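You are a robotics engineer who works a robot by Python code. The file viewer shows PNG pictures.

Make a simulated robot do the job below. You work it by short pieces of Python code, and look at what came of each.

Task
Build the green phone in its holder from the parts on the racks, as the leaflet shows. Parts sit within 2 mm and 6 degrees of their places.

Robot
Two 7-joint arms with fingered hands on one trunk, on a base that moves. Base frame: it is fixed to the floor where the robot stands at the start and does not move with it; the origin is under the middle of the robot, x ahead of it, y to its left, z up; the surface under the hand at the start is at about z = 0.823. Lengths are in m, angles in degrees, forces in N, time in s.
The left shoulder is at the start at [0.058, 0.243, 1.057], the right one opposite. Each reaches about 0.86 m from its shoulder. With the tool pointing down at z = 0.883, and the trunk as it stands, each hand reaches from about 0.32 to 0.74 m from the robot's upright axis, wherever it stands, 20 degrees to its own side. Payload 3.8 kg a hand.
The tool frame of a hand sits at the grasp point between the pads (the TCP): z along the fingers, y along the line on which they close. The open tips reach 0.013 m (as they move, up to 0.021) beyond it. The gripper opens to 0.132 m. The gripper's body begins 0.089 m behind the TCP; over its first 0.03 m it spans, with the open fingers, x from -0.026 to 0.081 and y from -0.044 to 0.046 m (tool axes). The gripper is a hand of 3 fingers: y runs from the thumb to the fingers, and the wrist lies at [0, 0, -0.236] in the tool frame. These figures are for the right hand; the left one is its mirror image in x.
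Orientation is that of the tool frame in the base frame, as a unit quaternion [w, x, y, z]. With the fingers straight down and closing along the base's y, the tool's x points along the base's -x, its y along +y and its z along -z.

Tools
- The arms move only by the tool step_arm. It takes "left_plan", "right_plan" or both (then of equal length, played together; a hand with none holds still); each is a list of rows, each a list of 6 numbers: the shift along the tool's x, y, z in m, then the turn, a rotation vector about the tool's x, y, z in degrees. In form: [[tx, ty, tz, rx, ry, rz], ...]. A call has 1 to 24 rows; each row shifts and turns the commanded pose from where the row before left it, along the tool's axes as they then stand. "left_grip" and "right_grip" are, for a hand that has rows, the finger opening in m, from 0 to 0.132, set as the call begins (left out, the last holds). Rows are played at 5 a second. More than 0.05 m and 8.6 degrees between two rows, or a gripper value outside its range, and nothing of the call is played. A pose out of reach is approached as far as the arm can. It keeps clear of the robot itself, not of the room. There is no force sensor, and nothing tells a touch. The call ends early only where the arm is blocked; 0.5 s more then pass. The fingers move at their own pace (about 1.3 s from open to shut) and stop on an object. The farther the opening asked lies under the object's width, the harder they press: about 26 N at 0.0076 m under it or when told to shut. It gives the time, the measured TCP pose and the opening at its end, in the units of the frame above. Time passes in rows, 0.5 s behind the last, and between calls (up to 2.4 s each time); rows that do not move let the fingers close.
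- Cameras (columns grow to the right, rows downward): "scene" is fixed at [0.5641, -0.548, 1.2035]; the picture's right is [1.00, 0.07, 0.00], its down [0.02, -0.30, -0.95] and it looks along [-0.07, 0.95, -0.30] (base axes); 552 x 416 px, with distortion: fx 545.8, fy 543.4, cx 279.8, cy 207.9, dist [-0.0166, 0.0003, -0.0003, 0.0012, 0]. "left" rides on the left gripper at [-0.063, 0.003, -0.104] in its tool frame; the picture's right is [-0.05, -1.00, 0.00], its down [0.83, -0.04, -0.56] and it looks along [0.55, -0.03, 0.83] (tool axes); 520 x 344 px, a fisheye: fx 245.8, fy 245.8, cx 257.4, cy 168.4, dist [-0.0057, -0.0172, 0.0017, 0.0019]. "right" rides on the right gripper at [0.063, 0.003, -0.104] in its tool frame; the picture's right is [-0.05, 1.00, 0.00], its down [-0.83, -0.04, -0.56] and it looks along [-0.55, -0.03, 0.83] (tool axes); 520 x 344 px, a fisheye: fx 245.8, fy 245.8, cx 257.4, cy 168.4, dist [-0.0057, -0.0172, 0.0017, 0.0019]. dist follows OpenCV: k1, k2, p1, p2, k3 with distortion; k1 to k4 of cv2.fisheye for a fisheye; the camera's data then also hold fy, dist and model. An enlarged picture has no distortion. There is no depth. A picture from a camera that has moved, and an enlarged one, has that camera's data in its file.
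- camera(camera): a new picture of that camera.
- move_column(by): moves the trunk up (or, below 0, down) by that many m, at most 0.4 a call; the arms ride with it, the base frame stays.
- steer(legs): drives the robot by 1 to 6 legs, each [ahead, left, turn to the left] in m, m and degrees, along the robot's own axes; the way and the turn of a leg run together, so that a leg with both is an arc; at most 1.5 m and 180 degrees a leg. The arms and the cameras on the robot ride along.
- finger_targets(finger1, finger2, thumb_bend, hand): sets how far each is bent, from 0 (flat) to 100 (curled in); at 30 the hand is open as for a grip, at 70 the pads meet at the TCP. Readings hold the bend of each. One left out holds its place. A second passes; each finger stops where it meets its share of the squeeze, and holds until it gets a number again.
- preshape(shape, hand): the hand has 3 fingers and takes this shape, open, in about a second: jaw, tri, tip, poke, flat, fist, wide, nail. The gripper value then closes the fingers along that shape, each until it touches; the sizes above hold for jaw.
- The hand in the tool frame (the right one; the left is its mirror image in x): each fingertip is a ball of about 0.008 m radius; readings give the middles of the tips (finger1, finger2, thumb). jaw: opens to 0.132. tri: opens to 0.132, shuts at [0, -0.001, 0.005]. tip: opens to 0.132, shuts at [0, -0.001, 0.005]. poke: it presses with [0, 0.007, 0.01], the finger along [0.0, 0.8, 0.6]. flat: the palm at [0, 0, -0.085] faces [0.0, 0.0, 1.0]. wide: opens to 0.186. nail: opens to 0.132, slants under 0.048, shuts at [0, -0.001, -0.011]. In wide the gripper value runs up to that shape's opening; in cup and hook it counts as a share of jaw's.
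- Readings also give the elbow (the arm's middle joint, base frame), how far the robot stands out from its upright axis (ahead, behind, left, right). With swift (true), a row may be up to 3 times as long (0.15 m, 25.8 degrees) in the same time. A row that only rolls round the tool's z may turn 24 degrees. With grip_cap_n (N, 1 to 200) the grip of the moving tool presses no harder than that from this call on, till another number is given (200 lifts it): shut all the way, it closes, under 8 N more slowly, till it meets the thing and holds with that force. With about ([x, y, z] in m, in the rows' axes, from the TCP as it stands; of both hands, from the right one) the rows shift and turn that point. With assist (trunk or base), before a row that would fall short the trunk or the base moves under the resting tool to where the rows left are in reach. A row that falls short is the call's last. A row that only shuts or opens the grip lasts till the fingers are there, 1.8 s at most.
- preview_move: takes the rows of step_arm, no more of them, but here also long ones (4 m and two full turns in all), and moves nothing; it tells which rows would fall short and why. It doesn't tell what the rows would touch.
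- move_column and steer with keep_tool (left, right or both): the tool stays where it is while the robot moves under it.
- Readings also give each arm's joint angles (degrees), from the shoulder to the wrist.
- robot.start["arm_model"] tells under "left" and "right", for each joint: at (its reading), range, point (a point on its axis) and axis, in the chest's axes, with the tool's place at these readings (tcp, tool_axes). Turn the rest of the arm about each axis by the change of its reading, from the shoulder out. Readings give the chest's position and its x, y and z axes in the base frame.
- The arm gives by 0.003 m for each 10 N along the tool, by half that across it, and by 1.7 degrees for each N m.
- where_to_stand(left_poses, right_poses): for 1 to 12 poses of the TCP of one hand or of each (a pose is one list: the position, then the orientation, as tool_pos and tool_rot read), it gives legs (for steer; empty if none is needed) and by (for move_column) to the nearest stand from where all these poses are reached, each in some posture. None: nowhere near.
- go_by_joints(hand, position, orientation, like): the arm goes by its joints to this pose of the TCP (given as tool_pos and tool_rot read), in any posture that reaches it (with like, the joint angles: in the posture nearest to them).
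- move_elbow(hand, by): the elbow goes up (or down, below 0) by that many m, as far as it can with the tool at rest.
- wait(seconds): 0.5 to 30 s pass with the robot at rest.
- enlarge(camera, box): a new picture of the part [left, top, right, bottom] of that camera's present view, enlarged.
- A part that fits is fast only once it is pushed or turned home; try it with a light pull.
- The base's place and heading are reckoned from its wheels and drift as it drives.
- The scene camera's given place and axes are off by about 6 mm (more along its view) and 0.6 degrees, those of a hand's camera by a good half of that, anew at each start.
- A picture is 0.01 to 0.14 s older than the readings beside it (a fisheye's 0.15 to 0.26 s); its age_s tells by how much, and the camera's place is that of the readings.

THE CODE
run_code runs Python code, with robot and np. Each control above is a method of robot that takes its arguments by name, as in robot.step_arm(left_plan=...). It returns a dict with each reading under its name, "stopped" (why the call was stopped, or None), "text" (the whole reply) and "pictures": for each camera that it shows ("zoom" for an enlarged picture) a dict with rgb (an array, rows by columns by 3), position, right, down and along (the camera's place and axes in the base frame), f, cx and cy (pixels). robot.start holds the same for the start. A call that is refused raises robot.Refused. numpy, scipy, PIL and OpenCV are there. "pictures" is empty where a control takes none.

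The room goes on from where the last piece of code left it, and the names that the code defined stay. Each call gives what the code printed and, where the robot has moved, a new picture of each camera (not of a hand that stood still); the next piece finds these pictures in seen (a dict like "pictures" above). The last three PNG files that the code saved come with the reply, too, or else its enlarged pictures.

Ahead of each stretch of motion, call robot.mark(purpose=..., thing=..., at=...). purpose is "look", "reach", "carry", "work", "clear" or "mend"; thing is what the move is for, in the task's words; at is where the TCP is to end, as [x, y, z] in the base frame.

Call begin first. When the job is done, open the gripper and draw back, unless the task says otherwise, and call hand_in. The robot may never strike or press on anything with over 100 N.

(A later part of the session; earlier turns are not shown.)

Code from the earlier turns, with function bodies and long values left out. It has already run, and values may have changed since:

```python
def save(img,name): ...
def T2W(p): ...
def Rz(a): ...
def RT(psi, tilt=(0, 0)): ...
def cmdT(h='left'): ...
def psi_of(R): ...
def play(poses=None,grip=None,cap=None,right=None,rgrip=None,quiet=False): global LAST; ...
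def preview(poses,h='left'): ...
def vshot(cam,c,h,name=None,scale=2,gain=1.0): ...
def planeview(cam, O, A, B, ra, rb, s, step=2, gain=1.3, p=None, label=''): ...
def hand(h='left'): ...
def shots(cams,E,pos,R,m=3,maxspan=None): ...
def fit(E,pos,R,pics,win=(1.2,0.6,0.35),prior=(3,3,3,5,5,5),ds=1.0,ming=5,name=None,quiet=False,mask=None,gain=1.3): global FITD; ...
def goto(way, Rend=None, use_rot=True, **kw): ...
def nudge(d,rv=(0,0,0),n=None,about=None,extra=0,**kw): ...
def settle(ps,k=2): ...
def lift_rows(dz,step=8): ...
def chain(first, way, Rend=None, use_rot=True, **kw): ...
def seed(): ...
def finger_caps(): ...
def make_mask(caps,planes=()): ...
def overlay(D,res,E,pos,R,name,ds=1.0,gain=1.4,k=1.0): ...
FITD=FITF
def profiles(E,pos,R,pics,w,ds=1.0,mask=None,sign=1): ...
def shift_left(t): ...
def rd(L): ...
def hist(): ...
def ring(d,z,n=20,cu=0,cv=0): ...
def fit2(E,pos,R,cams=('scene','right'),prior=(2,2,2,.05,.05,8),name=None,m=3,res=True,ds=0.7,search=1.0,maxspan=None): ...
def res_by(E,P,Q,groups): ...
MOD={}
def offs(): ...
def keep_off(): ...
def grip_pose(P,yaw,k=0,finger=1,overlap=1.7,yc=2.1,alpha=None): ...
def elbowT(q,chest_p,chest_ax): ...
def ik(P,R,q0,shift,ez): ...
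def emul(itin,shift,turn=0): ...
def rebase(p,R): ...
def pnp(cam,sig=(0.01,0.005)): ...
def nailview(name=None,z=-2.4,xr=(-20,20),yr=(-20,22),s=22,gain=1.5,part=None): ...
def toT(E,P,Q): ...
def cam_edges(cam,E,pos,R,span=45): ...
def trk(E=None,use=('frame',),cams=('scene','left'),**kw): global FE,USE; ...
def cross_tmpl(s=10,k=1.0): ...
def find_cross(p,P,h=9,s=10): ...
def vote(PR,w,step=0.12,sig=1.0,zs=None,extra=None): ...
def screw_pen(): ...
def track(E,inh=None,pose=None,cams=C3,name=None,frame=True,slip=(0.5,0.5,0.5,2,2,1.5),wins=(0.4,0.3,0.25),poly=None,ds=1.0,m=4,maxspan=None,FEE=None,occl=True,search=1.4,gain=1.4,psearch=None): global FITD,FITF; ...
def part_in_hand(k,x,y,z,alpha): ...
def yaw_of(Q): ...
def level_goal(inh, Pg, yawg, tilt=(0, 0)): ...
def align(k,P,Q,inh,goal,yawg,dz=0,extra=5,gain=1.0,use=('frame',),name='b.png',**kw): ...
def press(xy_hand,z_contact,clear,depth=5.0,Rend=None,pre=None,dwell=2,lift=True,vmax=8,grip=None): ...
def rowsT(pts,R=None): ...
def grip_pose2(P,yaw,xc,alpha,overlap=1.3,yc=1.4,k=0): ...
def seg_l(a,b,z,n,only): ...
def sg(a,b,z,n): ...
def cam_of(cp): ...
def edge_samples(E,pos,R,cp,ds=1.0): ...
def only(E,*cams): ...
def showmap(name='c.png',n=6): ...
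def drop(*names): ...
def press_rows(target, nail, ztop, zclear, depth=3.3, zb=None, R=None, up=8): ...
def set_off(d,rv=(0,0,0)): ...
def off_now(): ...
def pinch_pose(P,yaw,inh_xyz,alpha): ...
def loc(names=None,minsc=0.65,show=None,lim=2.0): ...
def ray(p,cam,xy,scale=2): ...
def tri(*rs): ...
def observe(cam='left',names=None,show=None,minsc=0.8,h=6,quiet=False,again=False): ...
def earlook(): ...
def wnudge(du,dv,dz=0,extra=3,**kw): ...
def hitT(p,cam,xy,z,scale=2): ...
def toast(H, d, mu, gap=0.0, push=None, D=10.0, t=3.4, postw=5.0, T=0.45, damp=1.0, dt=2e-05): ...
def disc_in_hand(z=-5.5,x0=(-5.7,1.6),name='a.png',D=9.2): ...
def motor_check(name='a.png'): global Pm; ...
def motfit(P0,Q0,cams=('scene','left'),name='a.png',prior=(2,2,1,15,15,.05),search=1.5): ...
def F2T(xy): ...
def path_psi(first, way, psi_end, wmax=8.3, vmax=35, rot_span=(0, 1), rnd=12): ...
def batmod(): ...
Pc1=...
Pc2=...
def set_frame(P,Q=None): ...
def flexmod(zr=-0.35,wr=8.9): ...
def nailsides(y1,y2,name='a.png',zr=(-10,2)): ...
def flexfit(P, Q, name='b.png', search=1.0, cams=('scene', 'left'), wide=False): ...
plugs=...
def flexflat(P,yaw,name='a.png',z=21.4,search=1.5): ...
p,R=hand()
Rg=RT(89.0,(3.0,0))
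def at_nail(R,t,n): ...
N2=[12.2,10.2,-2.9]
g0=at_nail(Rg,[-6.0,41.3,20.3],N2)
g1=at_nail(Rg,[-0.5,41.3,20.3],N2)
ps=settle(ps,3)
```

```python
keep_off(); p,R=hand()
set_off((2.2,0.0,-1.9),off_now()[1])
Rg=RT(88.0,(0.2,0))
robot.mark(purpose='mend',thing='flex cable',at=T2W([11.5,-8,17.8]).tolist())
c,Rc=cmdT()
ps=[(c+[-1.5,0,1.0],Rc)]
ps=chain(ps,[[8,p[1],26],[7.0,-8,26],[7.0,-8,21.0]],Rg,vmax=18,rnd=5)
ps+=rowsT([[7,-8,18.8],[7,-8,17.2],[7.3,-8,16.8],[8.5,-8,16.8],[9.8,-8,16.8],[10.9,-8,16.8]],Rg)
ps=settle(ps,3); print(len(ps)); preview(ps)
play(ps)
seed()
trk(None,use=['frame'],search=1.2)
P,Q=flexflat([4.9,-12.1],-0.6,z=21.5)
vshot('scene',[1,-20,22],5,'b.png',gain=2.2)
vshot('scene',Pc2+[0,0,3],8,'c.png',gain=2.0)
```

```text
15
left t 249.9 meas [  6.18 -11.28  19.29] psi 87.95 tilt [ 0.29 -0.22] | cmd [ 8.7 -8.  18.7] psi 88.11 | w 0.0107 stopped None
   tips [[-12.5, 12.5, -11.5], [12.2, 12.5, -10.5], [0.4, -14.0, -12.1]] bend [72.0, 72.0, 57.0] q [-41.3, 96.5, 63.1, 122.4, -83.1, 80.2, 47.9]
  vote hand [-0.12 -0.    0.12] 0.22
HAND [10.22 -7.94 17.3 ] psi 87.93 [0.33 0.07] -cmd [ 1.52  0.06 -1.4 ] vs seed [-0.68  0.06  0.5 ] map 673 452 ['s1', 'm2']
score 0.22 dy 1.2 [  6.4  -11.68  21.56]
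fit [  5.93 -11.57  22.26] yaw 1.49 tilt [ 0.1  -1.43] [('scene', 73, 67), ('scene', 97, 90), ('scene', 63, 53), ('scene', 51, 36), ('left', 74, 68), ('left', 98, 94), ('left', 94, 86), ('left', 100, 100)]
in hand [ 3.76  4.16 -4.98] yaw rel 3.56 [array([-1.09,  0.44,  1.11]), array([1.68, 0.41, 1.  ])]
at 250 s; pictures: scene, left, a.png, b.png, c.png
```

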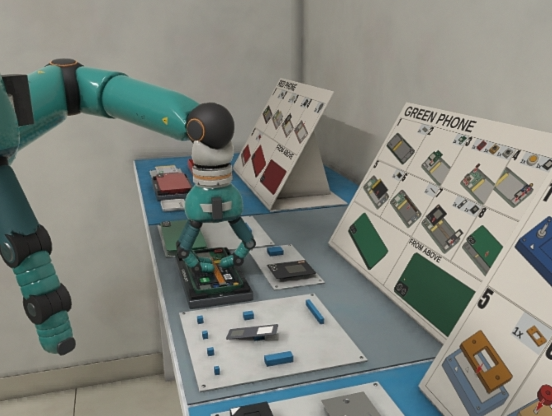

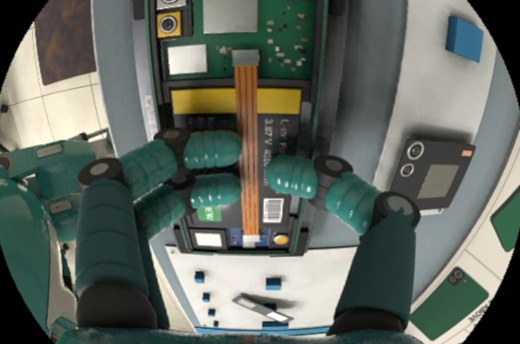

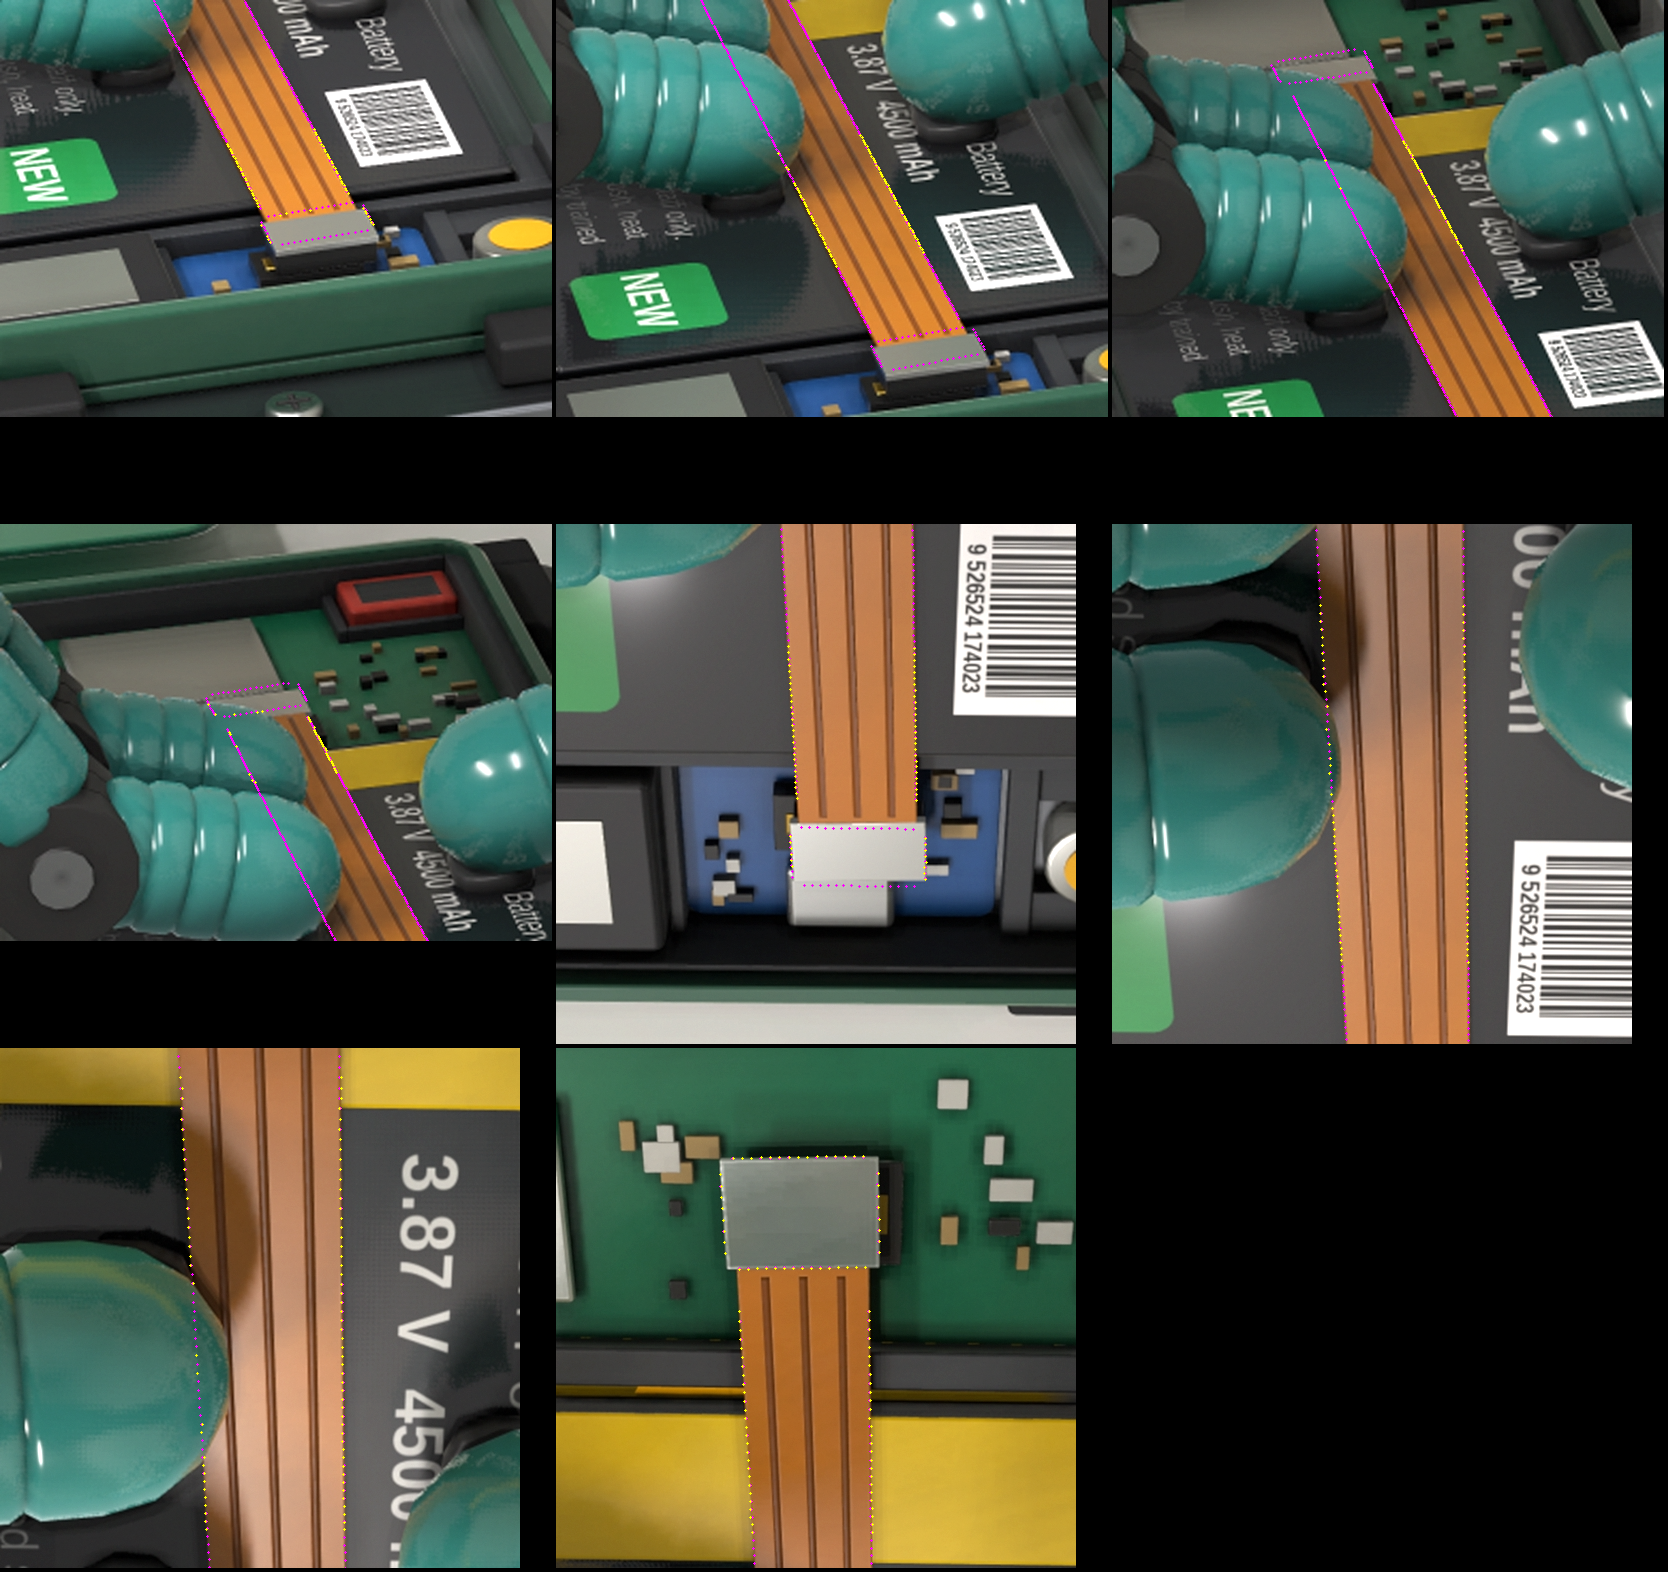

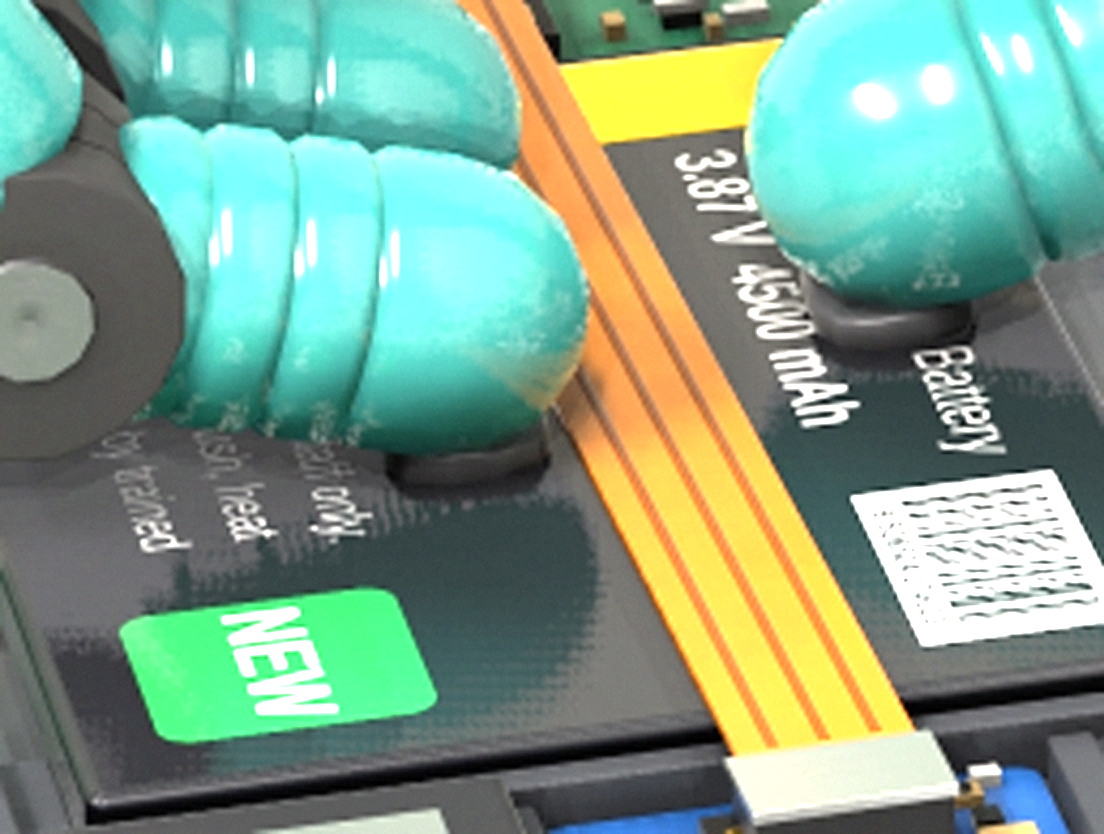

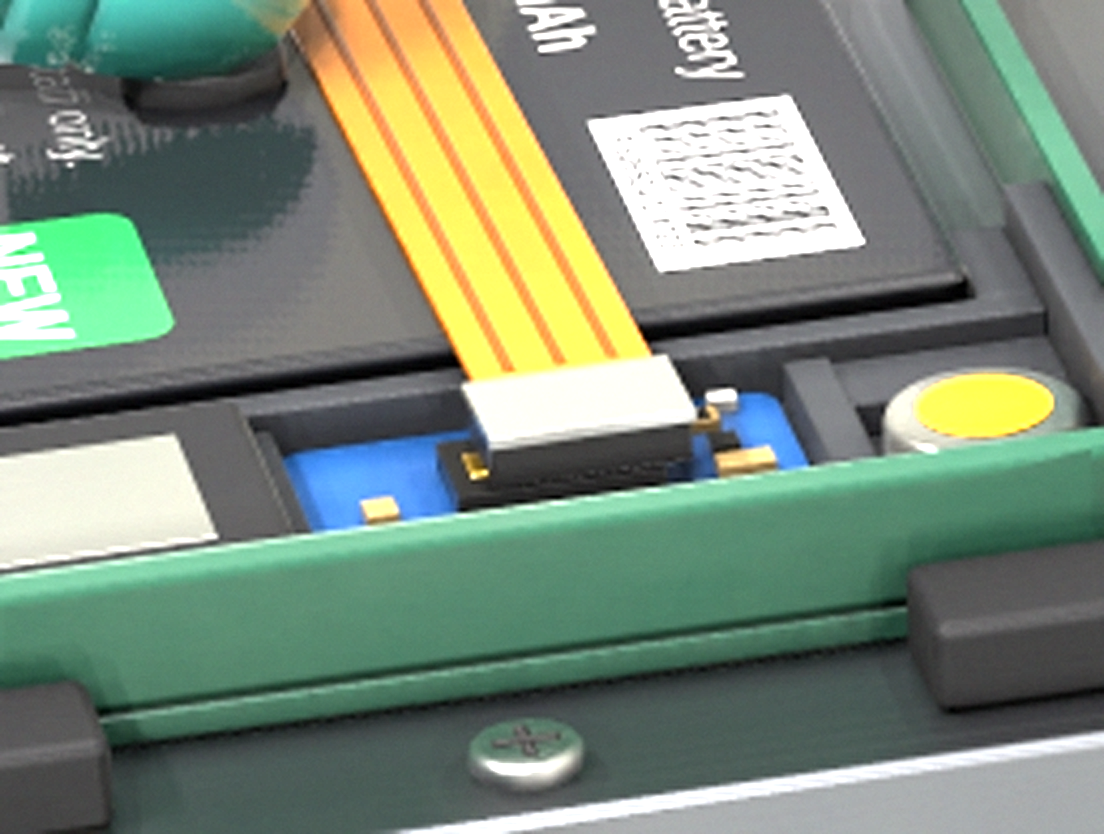

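```python
keep_off(); p,R=hand()
set_off((2.5,-0.45,-1.86),(0.15,-0.2,-0.1))
Rg=RT(88.8,(3.0,-0.2))
g0=np.array([7.2,53.3,18.2]); g1=np.array([11.1,53.3,18.2])
robot.mark(purpose='mend',thing='flex cable',at=T2W(g1).tolist())
c,Rc=cmdT()
ps=[(c+[-1.0,0,2.5],Rc)]
ps=chain(ps,[[9,p[1],25.5],[g0[0],g0[1],25.5],[g0[0],g0[1],21.5]],Rg,vmax=18,rnd=5)
ps+=rowsT([g0+[0,0,1.4],g0,g0+[0.5,0,0],g0+[1.7,0,0],g0+[2.9,0,0],g1],Rg)
ps=settle(ps,3); print(len(ps)); preview(ps)
play(ps)
seed()
trk(None,use=['frame'],search=1.2)
P,Q=flexflat([6.1,-11.6],0.0,z=21.5)
vshot('scene',Pc1+[0,0,3],8,'b.png',gain=2.0)
vshot('scene',Pc2+[0,0,3],8,'c.png',gain=2.0)
```

```text
15
left t 253.0 meas [ 7.6  51.36 19.19] psi 88.69 tilt [2.6  0.24] | cmd [ 8.6  53.75 20.06] psi 88.90 | w 0.0107 stopped None
   tips [[-12.5, 12.5, -11.5], [12.2, 12.5, -10.5], [0.4, -14.0, -12.1]] bend [72.0, 72.0, 57.0] q [-45.2, 90.4, 66.5, 118.4, -85.0, 83.5, 39.0]

HAND [10.99 53.44 17.83] psi 88.74 [2.75 0.35] -cmd [ 2.39 -0.31 -2.23] vs seed [-0.11  0.14 -0.37] map 548 412 ['m1', 'm3', 'm4', 'b2']
score 0.55 dy -1.2 [  5.32 -11.06  22.52]
fit [  5.3  -10.81  22.47] yaw -1.03 tilt [ 0.26 -2.15] [('scene', 75, 74), ('scene', 102, 102), ('scene', 102, 94), ('scene', 71, 39), ('left', 93, 76), ('left', 102, 102), ('left', 102, 101), ('left', 86, 77)]
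in hand [64.06  4.31 -7.68] yaw rel 0.23 [array([0.63, 1.21, 1.53]), array([-1.24,  1.17,  0.99])]
at 253 s; pictures: scene, left, a.png, b.png, c.png
```

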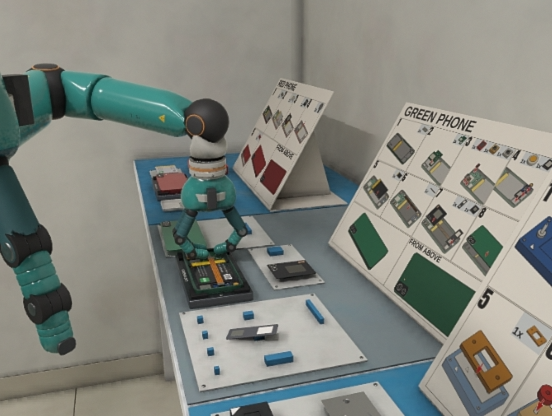

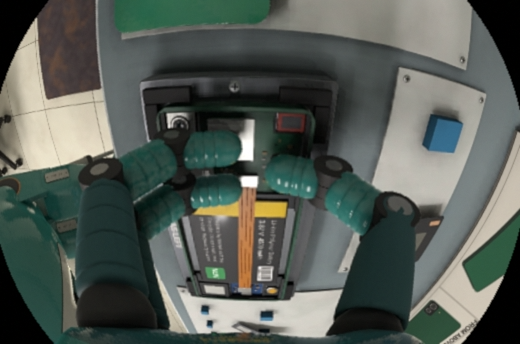

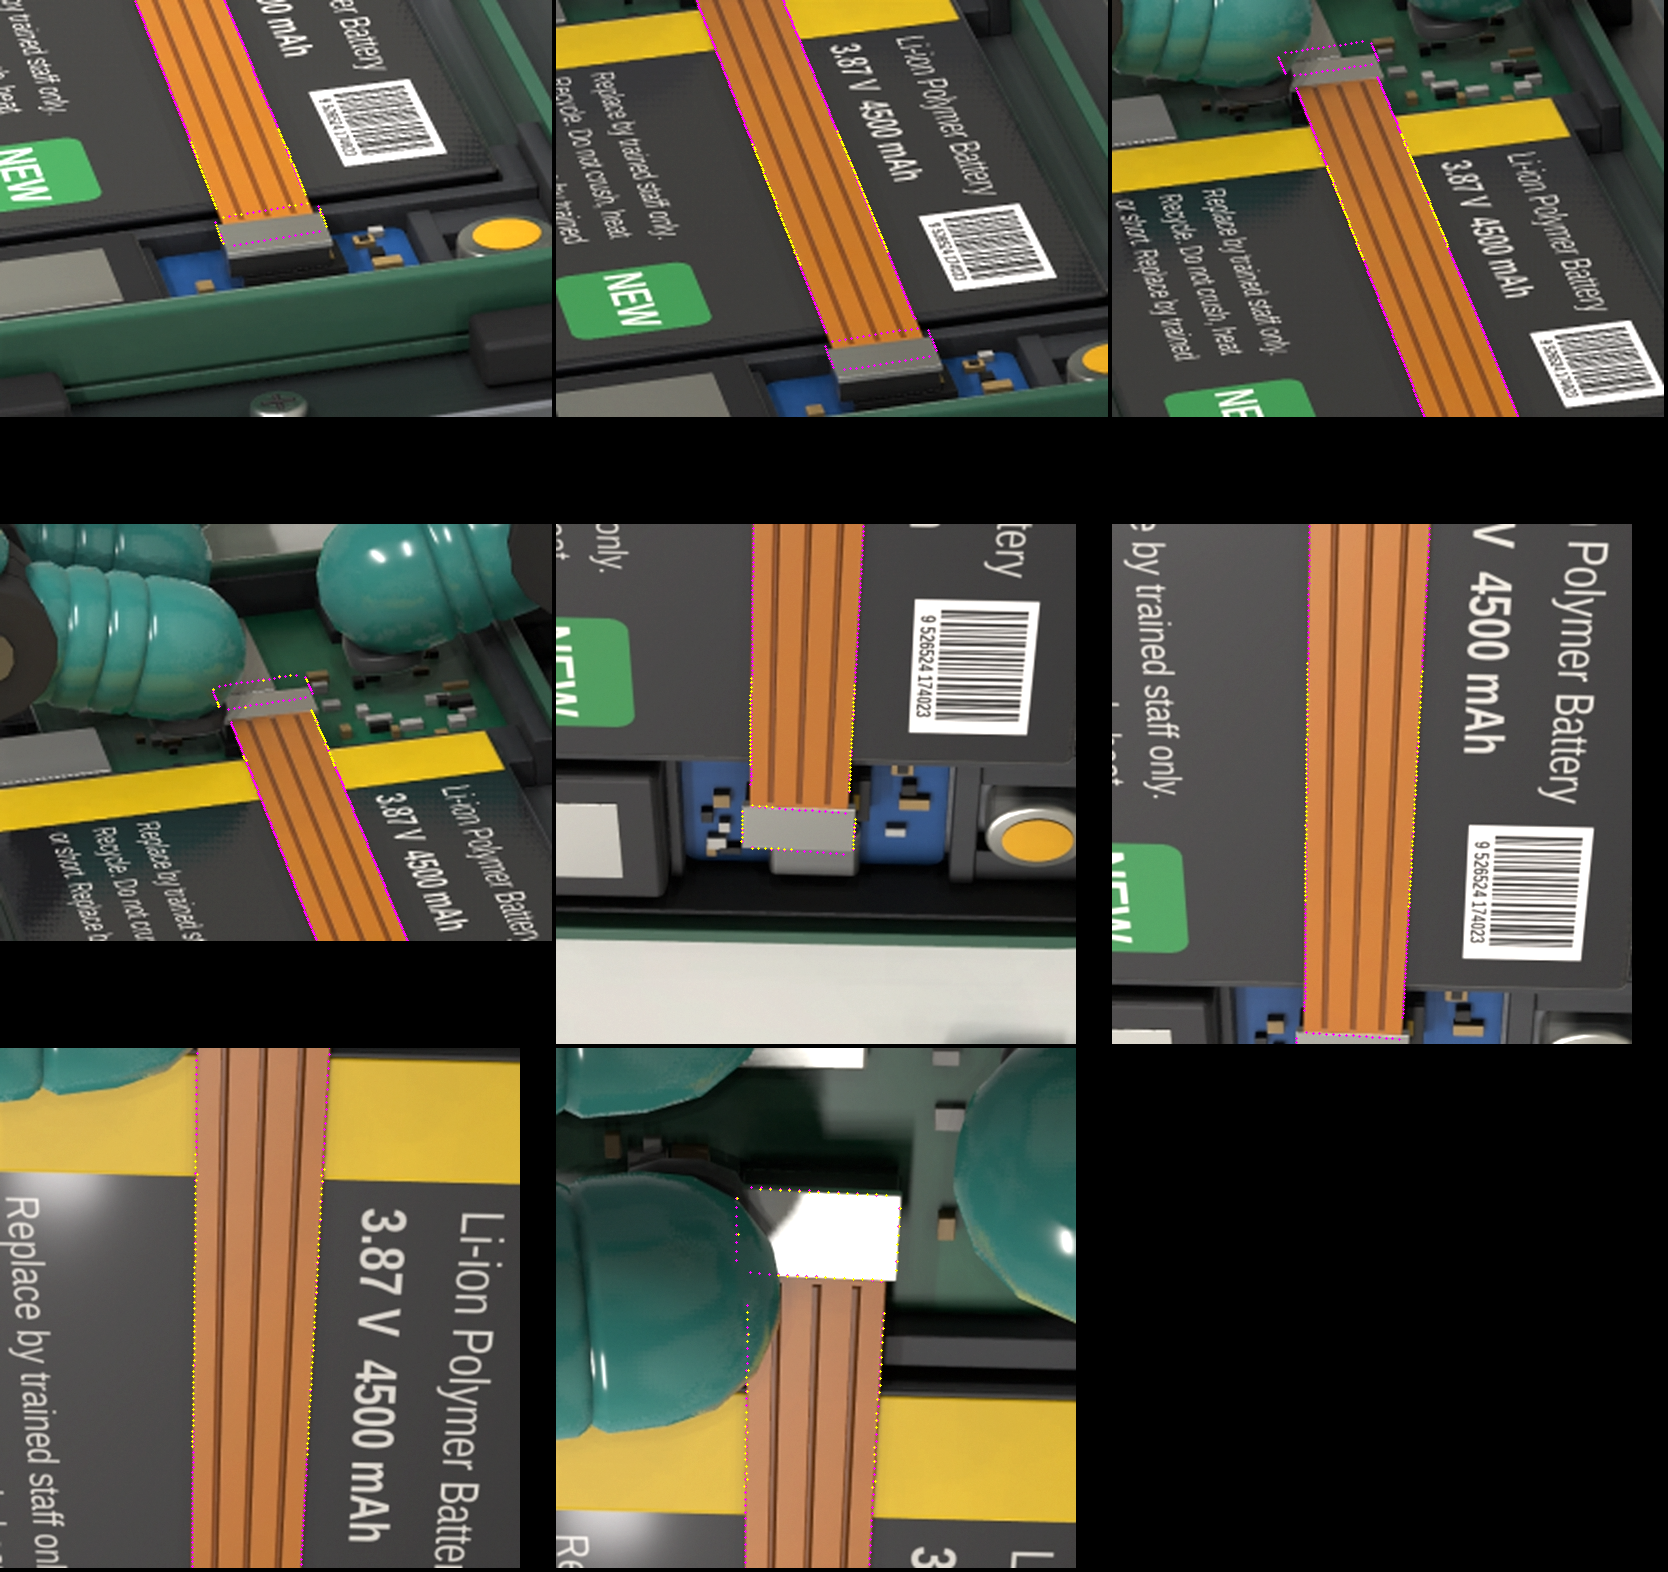

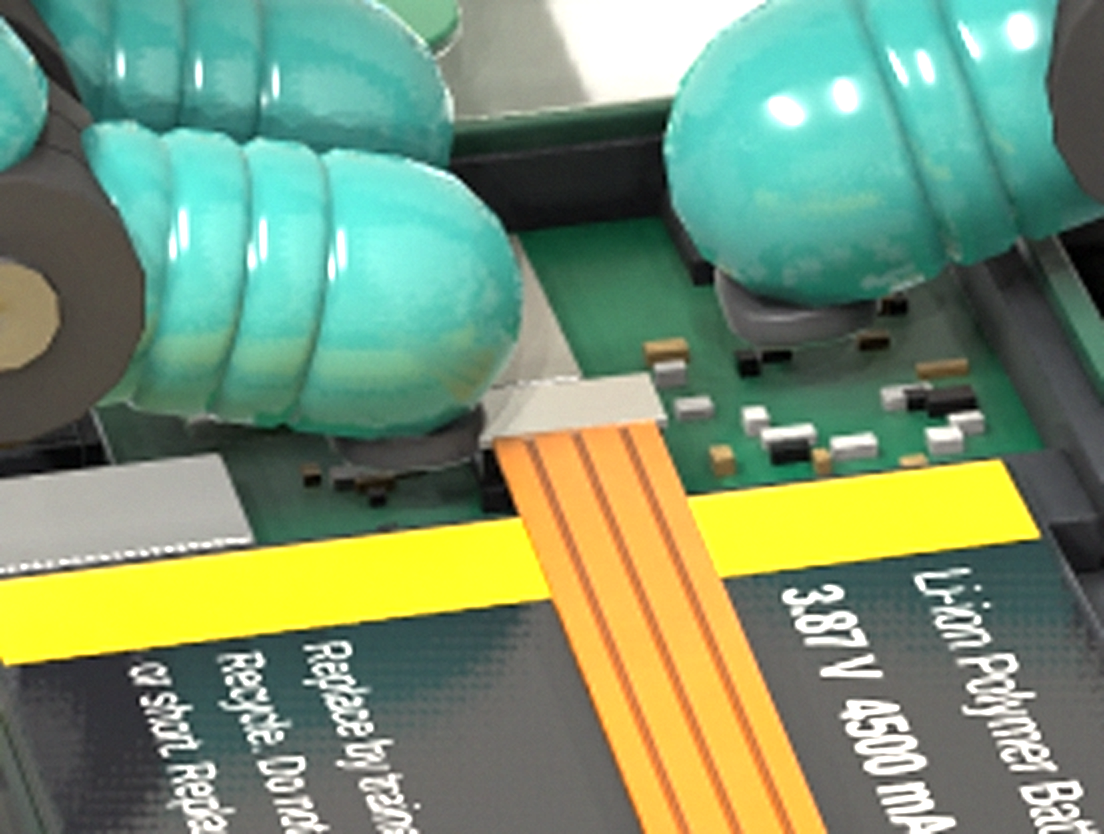

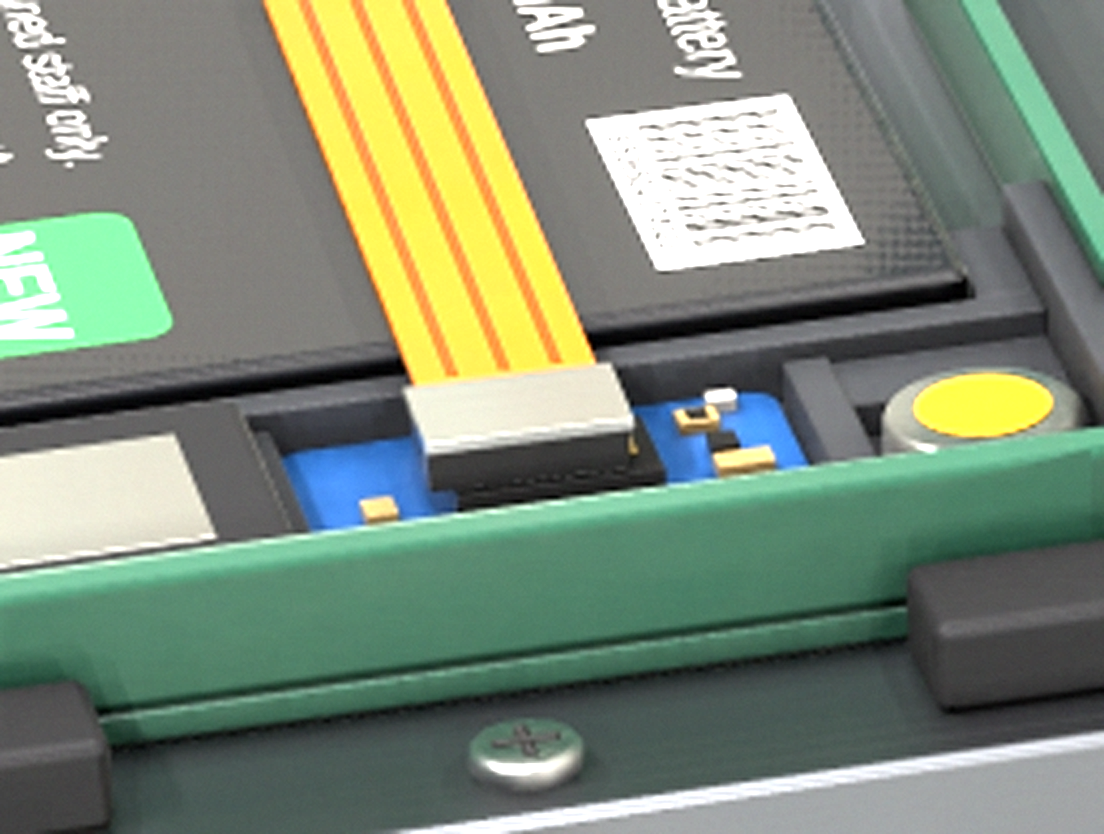

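```python
keep_off(); p,R=hand()
Rg=RT(88.8,(6.0,-3.0))
NP=[15.3,7.5,-2.9]
g=at_nail(Rg,[6.3,41.2,21.45],NP); print(g)
for nm,n in (('f1',[-7.5,8,-2.9]),('th',[4.5,-6,-2.5])): print(nm,(g+Rg@n).round(1))
robot.mark(purpose='work',thing='flex cable',at=T2W(g).tolist())
c,Rc=cmdT()
ps=[(c+[-1.2,0,1.2],Rc)]
ps=chain(ps,[[10.5,p[1],23.5],g+[0,0,4.5]],Rg,vmax=6,rnd=3)
preview(ps); play(ps)
ps=rowsT([g+[0,0,z] for z in (4.0,2.5,1.0,-0.7,-2.4,-4.2,-6.0,-6.0,-6.0)],Rg)
play(ps,grip=0,cap=200)
seed()
trk(None,use=['frame'],search=3.0)
vshot('scene',Pc1+[0,0,3],8,'b.png',gain=2.0)
vshot('scene',Pc2+[0,0,3],8,'c.png',gain=2.0)
```

```text
[14.2181 56.5382 20.5601]
f1 [ 6.2 63.9 23.8]
th [20.  51.7 22.9]
left t 254.2 meas [10.46 52.42 24.89] psi 88.73 tilt [ 5.68 -3.08] | cmd [11.83 56.85 27.29] psi 88.79 | w 0.0107 stopped None
   tips [[-12.5, 12.5, -11.5], [12.2, 12.5, -10.5], [0.4, -14.0, -12.1]] bend [72.0, 72.0, 57.0] q [-45.1, 89.8, 68.0, 121.3, -89.3, 84.4, 42.1]
left t 256.7 meas [ 9.6  53.82 17.79] psi 88.66 tilt [ 5.49 -3.22] | cmd [11.83 56.85 16.79] psi 88.79 | w 0.0004 stopped None
   tips [[-12.4, 1.8, -12.1], [11.7, 1.4, -13.5], [-0.3, -2.9, -14.2]] bend [77.0, 78.0, 88.0] q [-45.2, 89.8, 66.5, 121.4, -90.0, 82.8, 42.2]

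HAND [14.1  56.24 16.81] psi 88.66 [ 5.89 -2.97] -cmd [ 2.27 -0.61  0.02] vs seed [-0.12 -0.3   2.25] map 345 241 ['m3', 'm4', 'b2', 'h2']
at 259 s; pictures: scene, left, b.png, c.png
```

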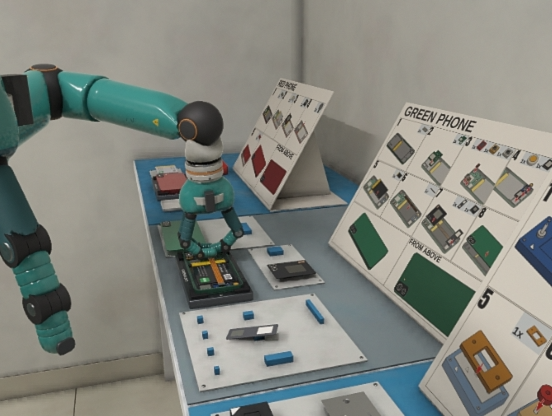

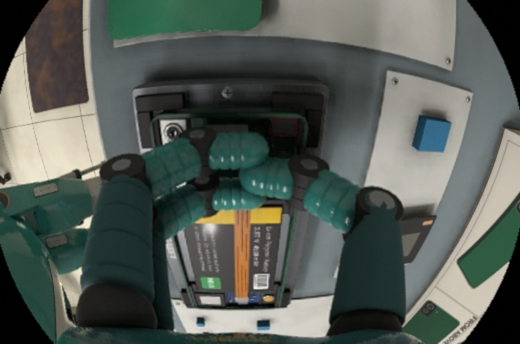

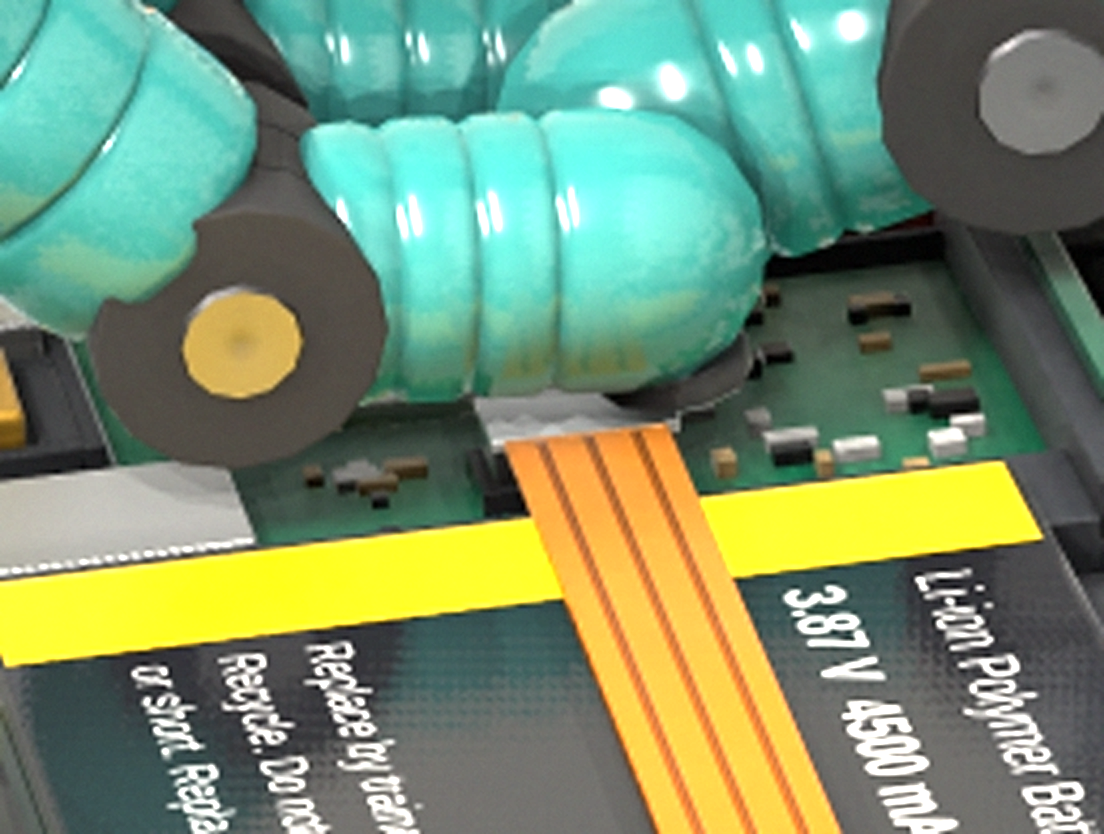

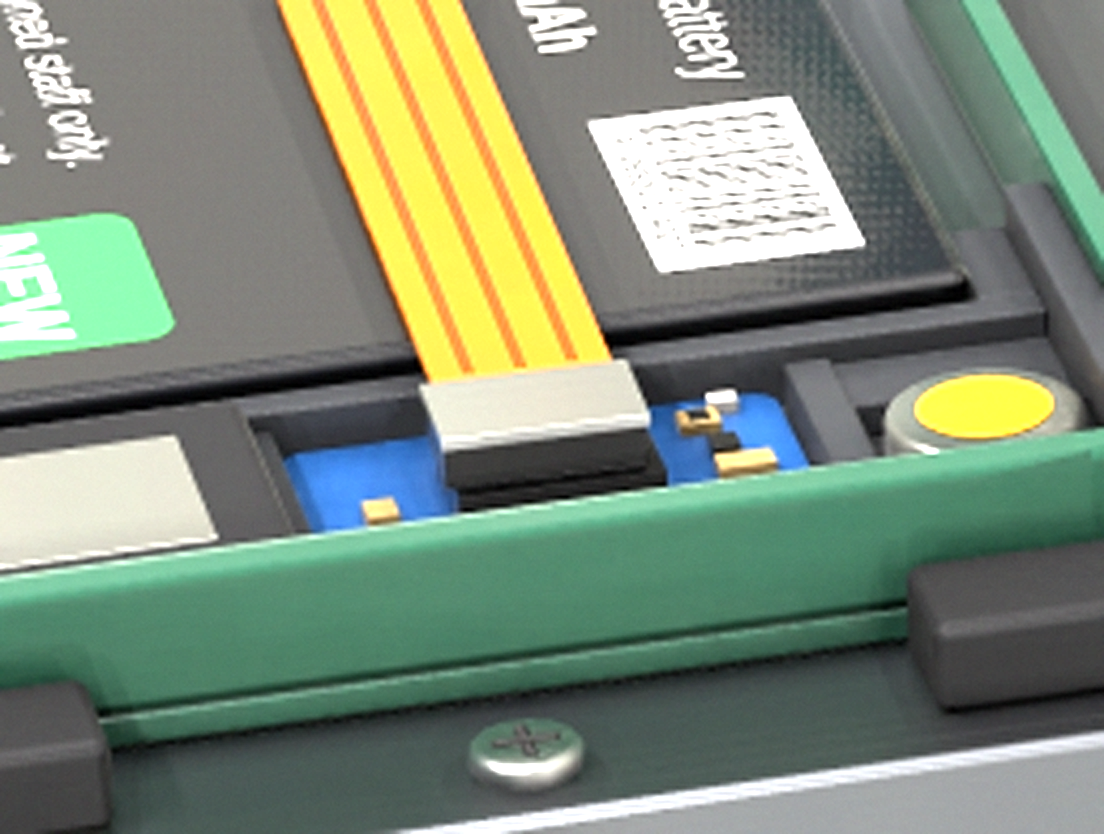

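```python
P,Q=flexflat([6.1,-11.8],-1.0,z=21.45,search=0.8)
for Pc,nm in ((Pc1,'b.png'),(Pc2,'c.png')):
    im=planeview('scene',[0,Pc[1],21.45],[1,0,0],[0,-1,0],(-4,16),(-8,10),45,step=1,gain=1.8); save(im,nm)
```

```text
score 0.60 dy 0.0 [  6.02 -11.04  22.21]
fit [  6.01 -10.03  22.46] yaw -1.01 tilt [-0.21 -2.04] [('scene', 71, 66), ('scene', 102, 102), ('scene', 102, 98), ('scene', 77, 47), ('left', 100, 91), ('left', 102, 102), ('left', 102, 99), ('left', 49, 29)]
in hand [ 65.46   6.26 -12.83] yaw rel 0.32 [array([1.33, 1.97, 1.09]), array([-0.54,  1.92,  1.42])]
at 266 s; pictures: a.png, b.png, c.png
```

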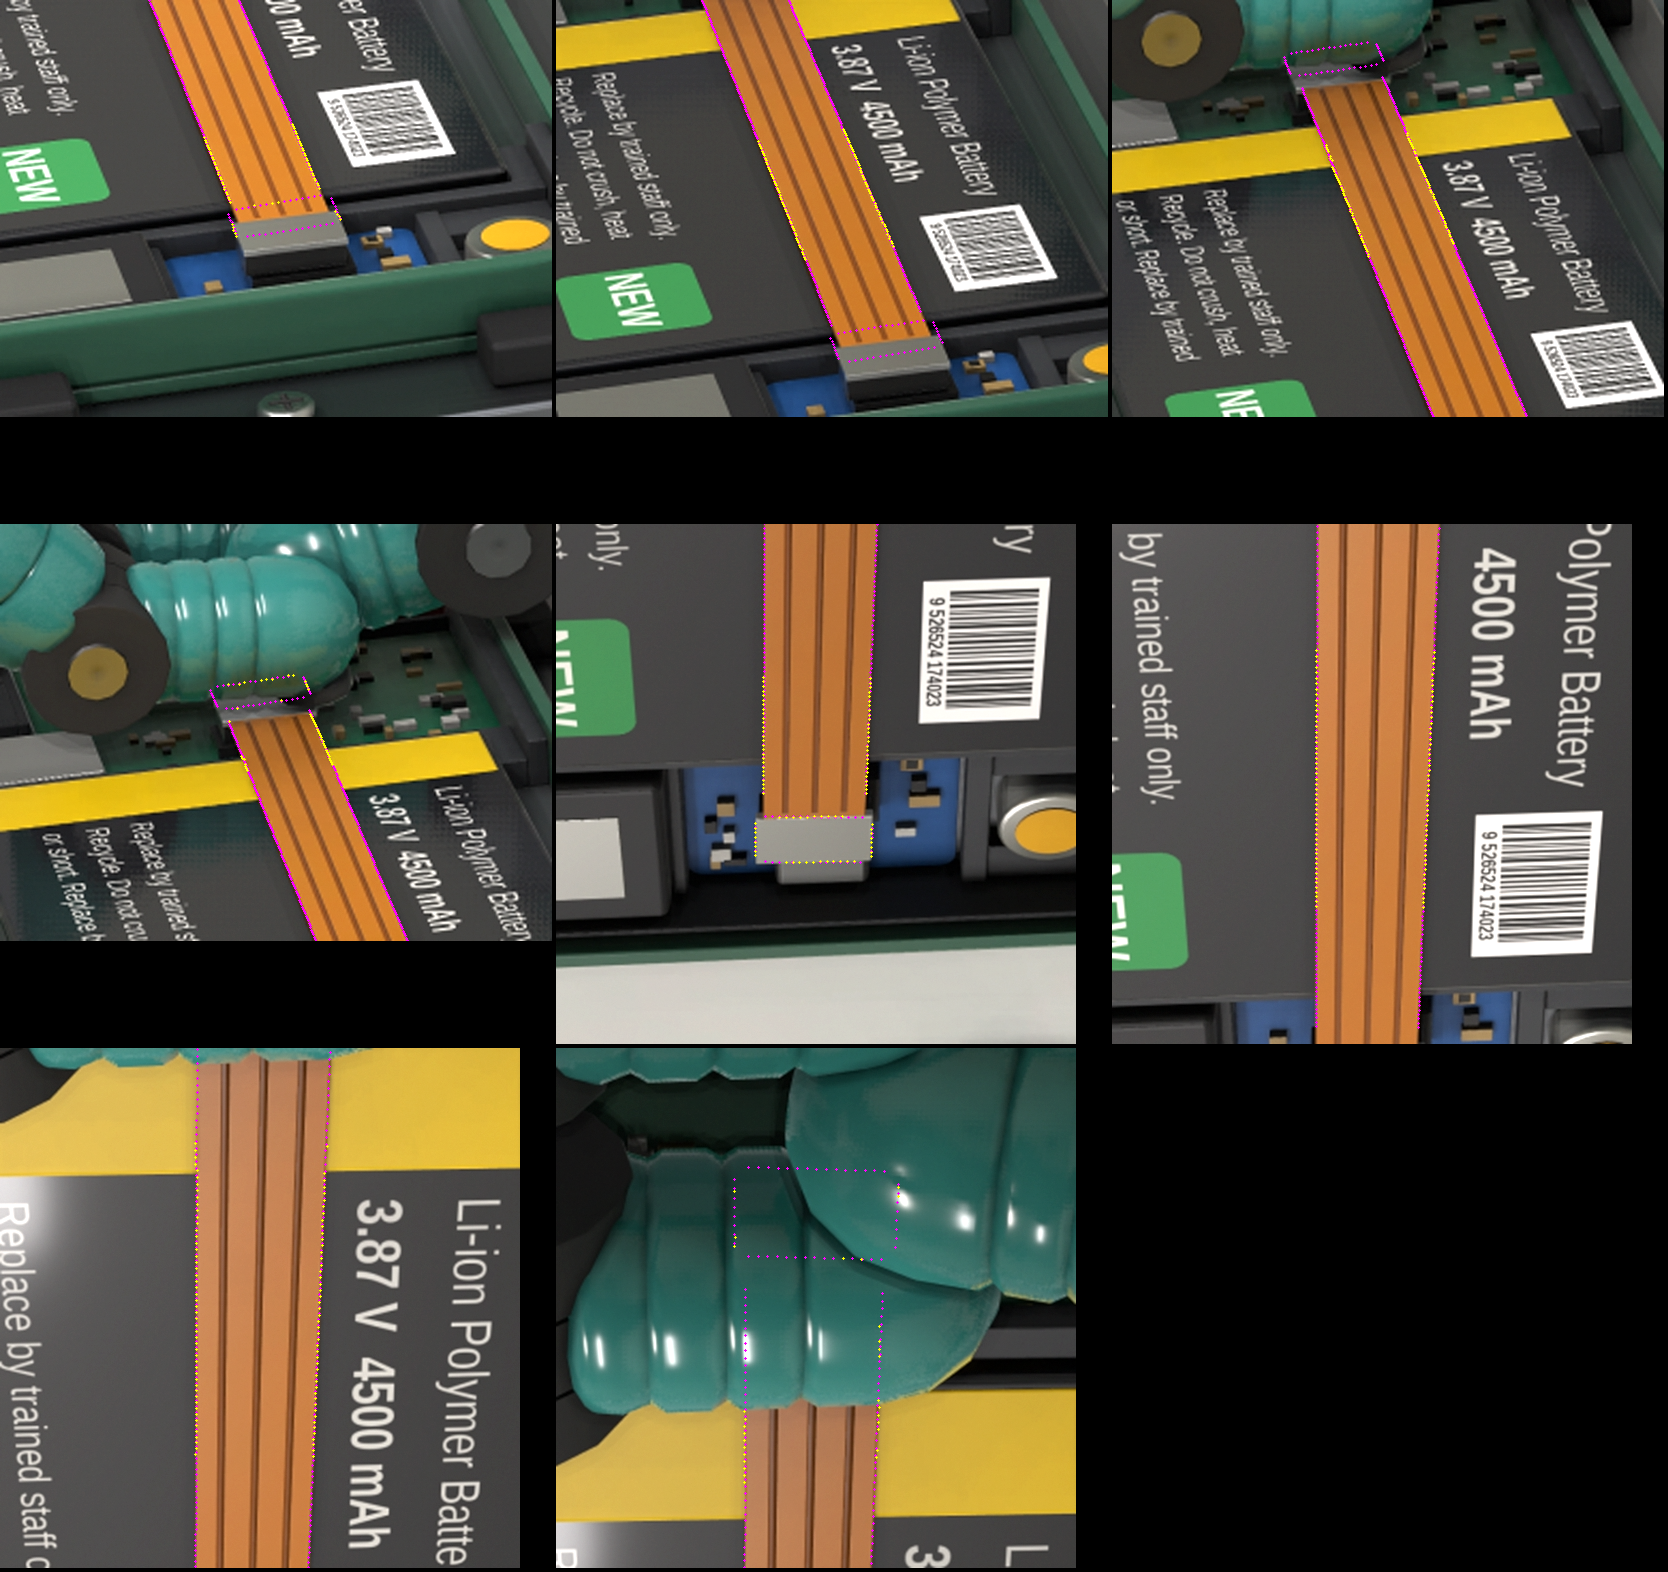

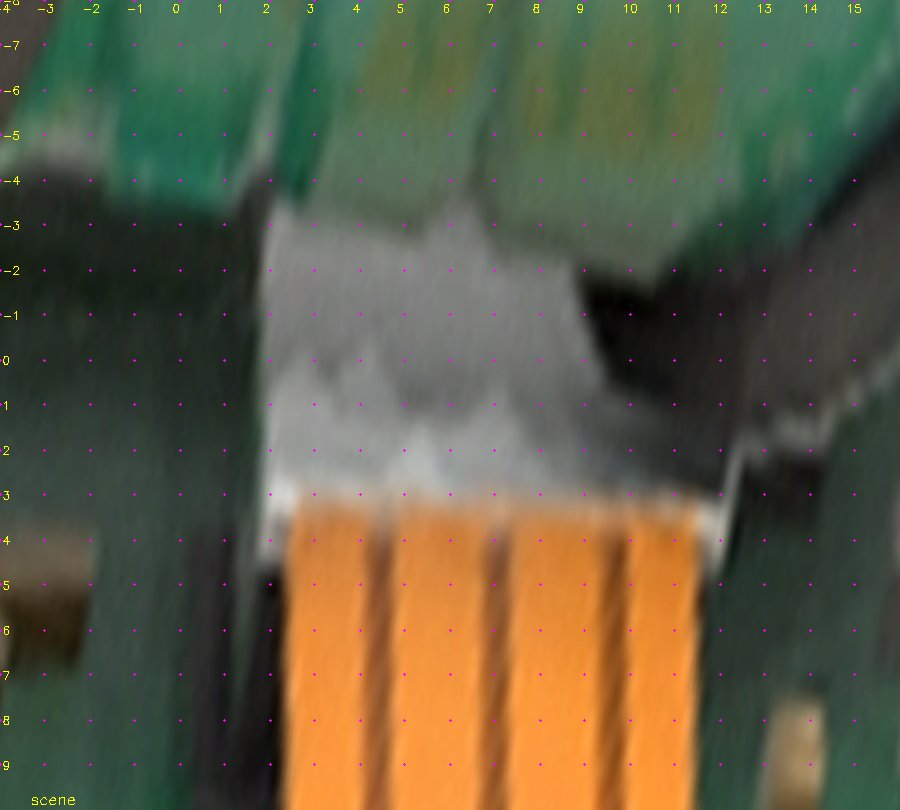

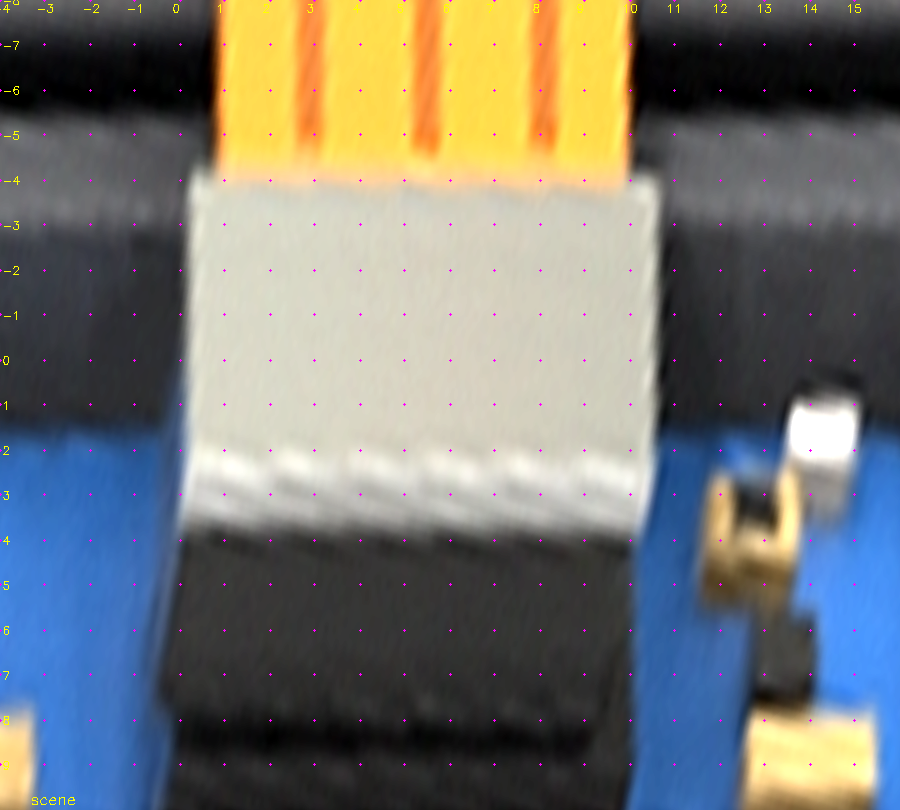

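```python
set_off((2.3,-0.4,-2.2),off_now()[1])
robot.mark(purpose='reach',thing='flex cable',at=T2W([0,-12,48]).tolist())
c,Rc=cmdT()
ps=[(c+[0,0,z],Rc) for z in (3,7,15)]
play(ps,quiet=True)
set_off((0.0,-1.5,-0.5))
Rg=RT(5.5)
g=at_nail(Rg,[5.3,-64.4,21.45+5.5],[0,-53.0,21.0]); print(g)
ps=goto([[8,40,52],[g[0],g[1],52],g],Rg,vmax=14,rot_span=(0,0.9))
ps=settle(ps,3); print(len(ps)); preview(ps)
play(ps,grip=88)
seed()
trk(None,use=['frame'],search=2.0)
P,Q=flexflat([5.8,-11.6],-1.0,z=21.45,search=0.8)
vshot('scene',Pc1+[-6,0,10],14,'b.png',gain=1.6)
vshot('scene',Pc2+[0,0,10],10,'c.png',gain=1.6)
```

```text
[  0.2202 -11.644   47.95  ]
15
left t 269.9 meas [ -2.77 -14.31  48.99] psi 5.55 tilt [-0.3   0.39] | cmd [  0.22 -10.14  48.45] psi 5.50 | w 0.0878 stopped None
   tips [[-12.2, 52.0, 5.4], [12.2, 51.8, 5.8], [-0.2, -52.5, 3.7]] bend [44.0, 43.0, 43.0] q [-39.3, 94.6, 67.9, 123.3, -79.8, 86.2, -34.4]
  vote hand [-0.08 -0.08  0.04] 0.18
HAND [  1.5  -12.83  46.72] psi 5.18 [-0.03  0.24] -cmd [ 1.28 -2.69 -1.73] vs seed [ 1.28 -1.19 -1.23] map 683 500 ['h2']
score 0.67 dy 0.0 [  5.72 -12.04  21.85]
fit [  5.76 -12.04  21.85] yaw -1.03 tilt [-0.04  0.96] [('scene', 78, 53), ('scene', 61, 57), ('scene', 64, 61), ('scene', 77, 50), ('left', 97, 92), ('left', 102, 102), ('left', 102, 102), ('left', 90, 70)]
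in hand [-4.41  0.41 24.85] yaw rel 83.80 [array([ 0.95, -0.03,  0.58]), array([-0.94, -0.08,  0.7 ])]
at 270 s; pictures: scene, left, a.png, b.png, c.png
```

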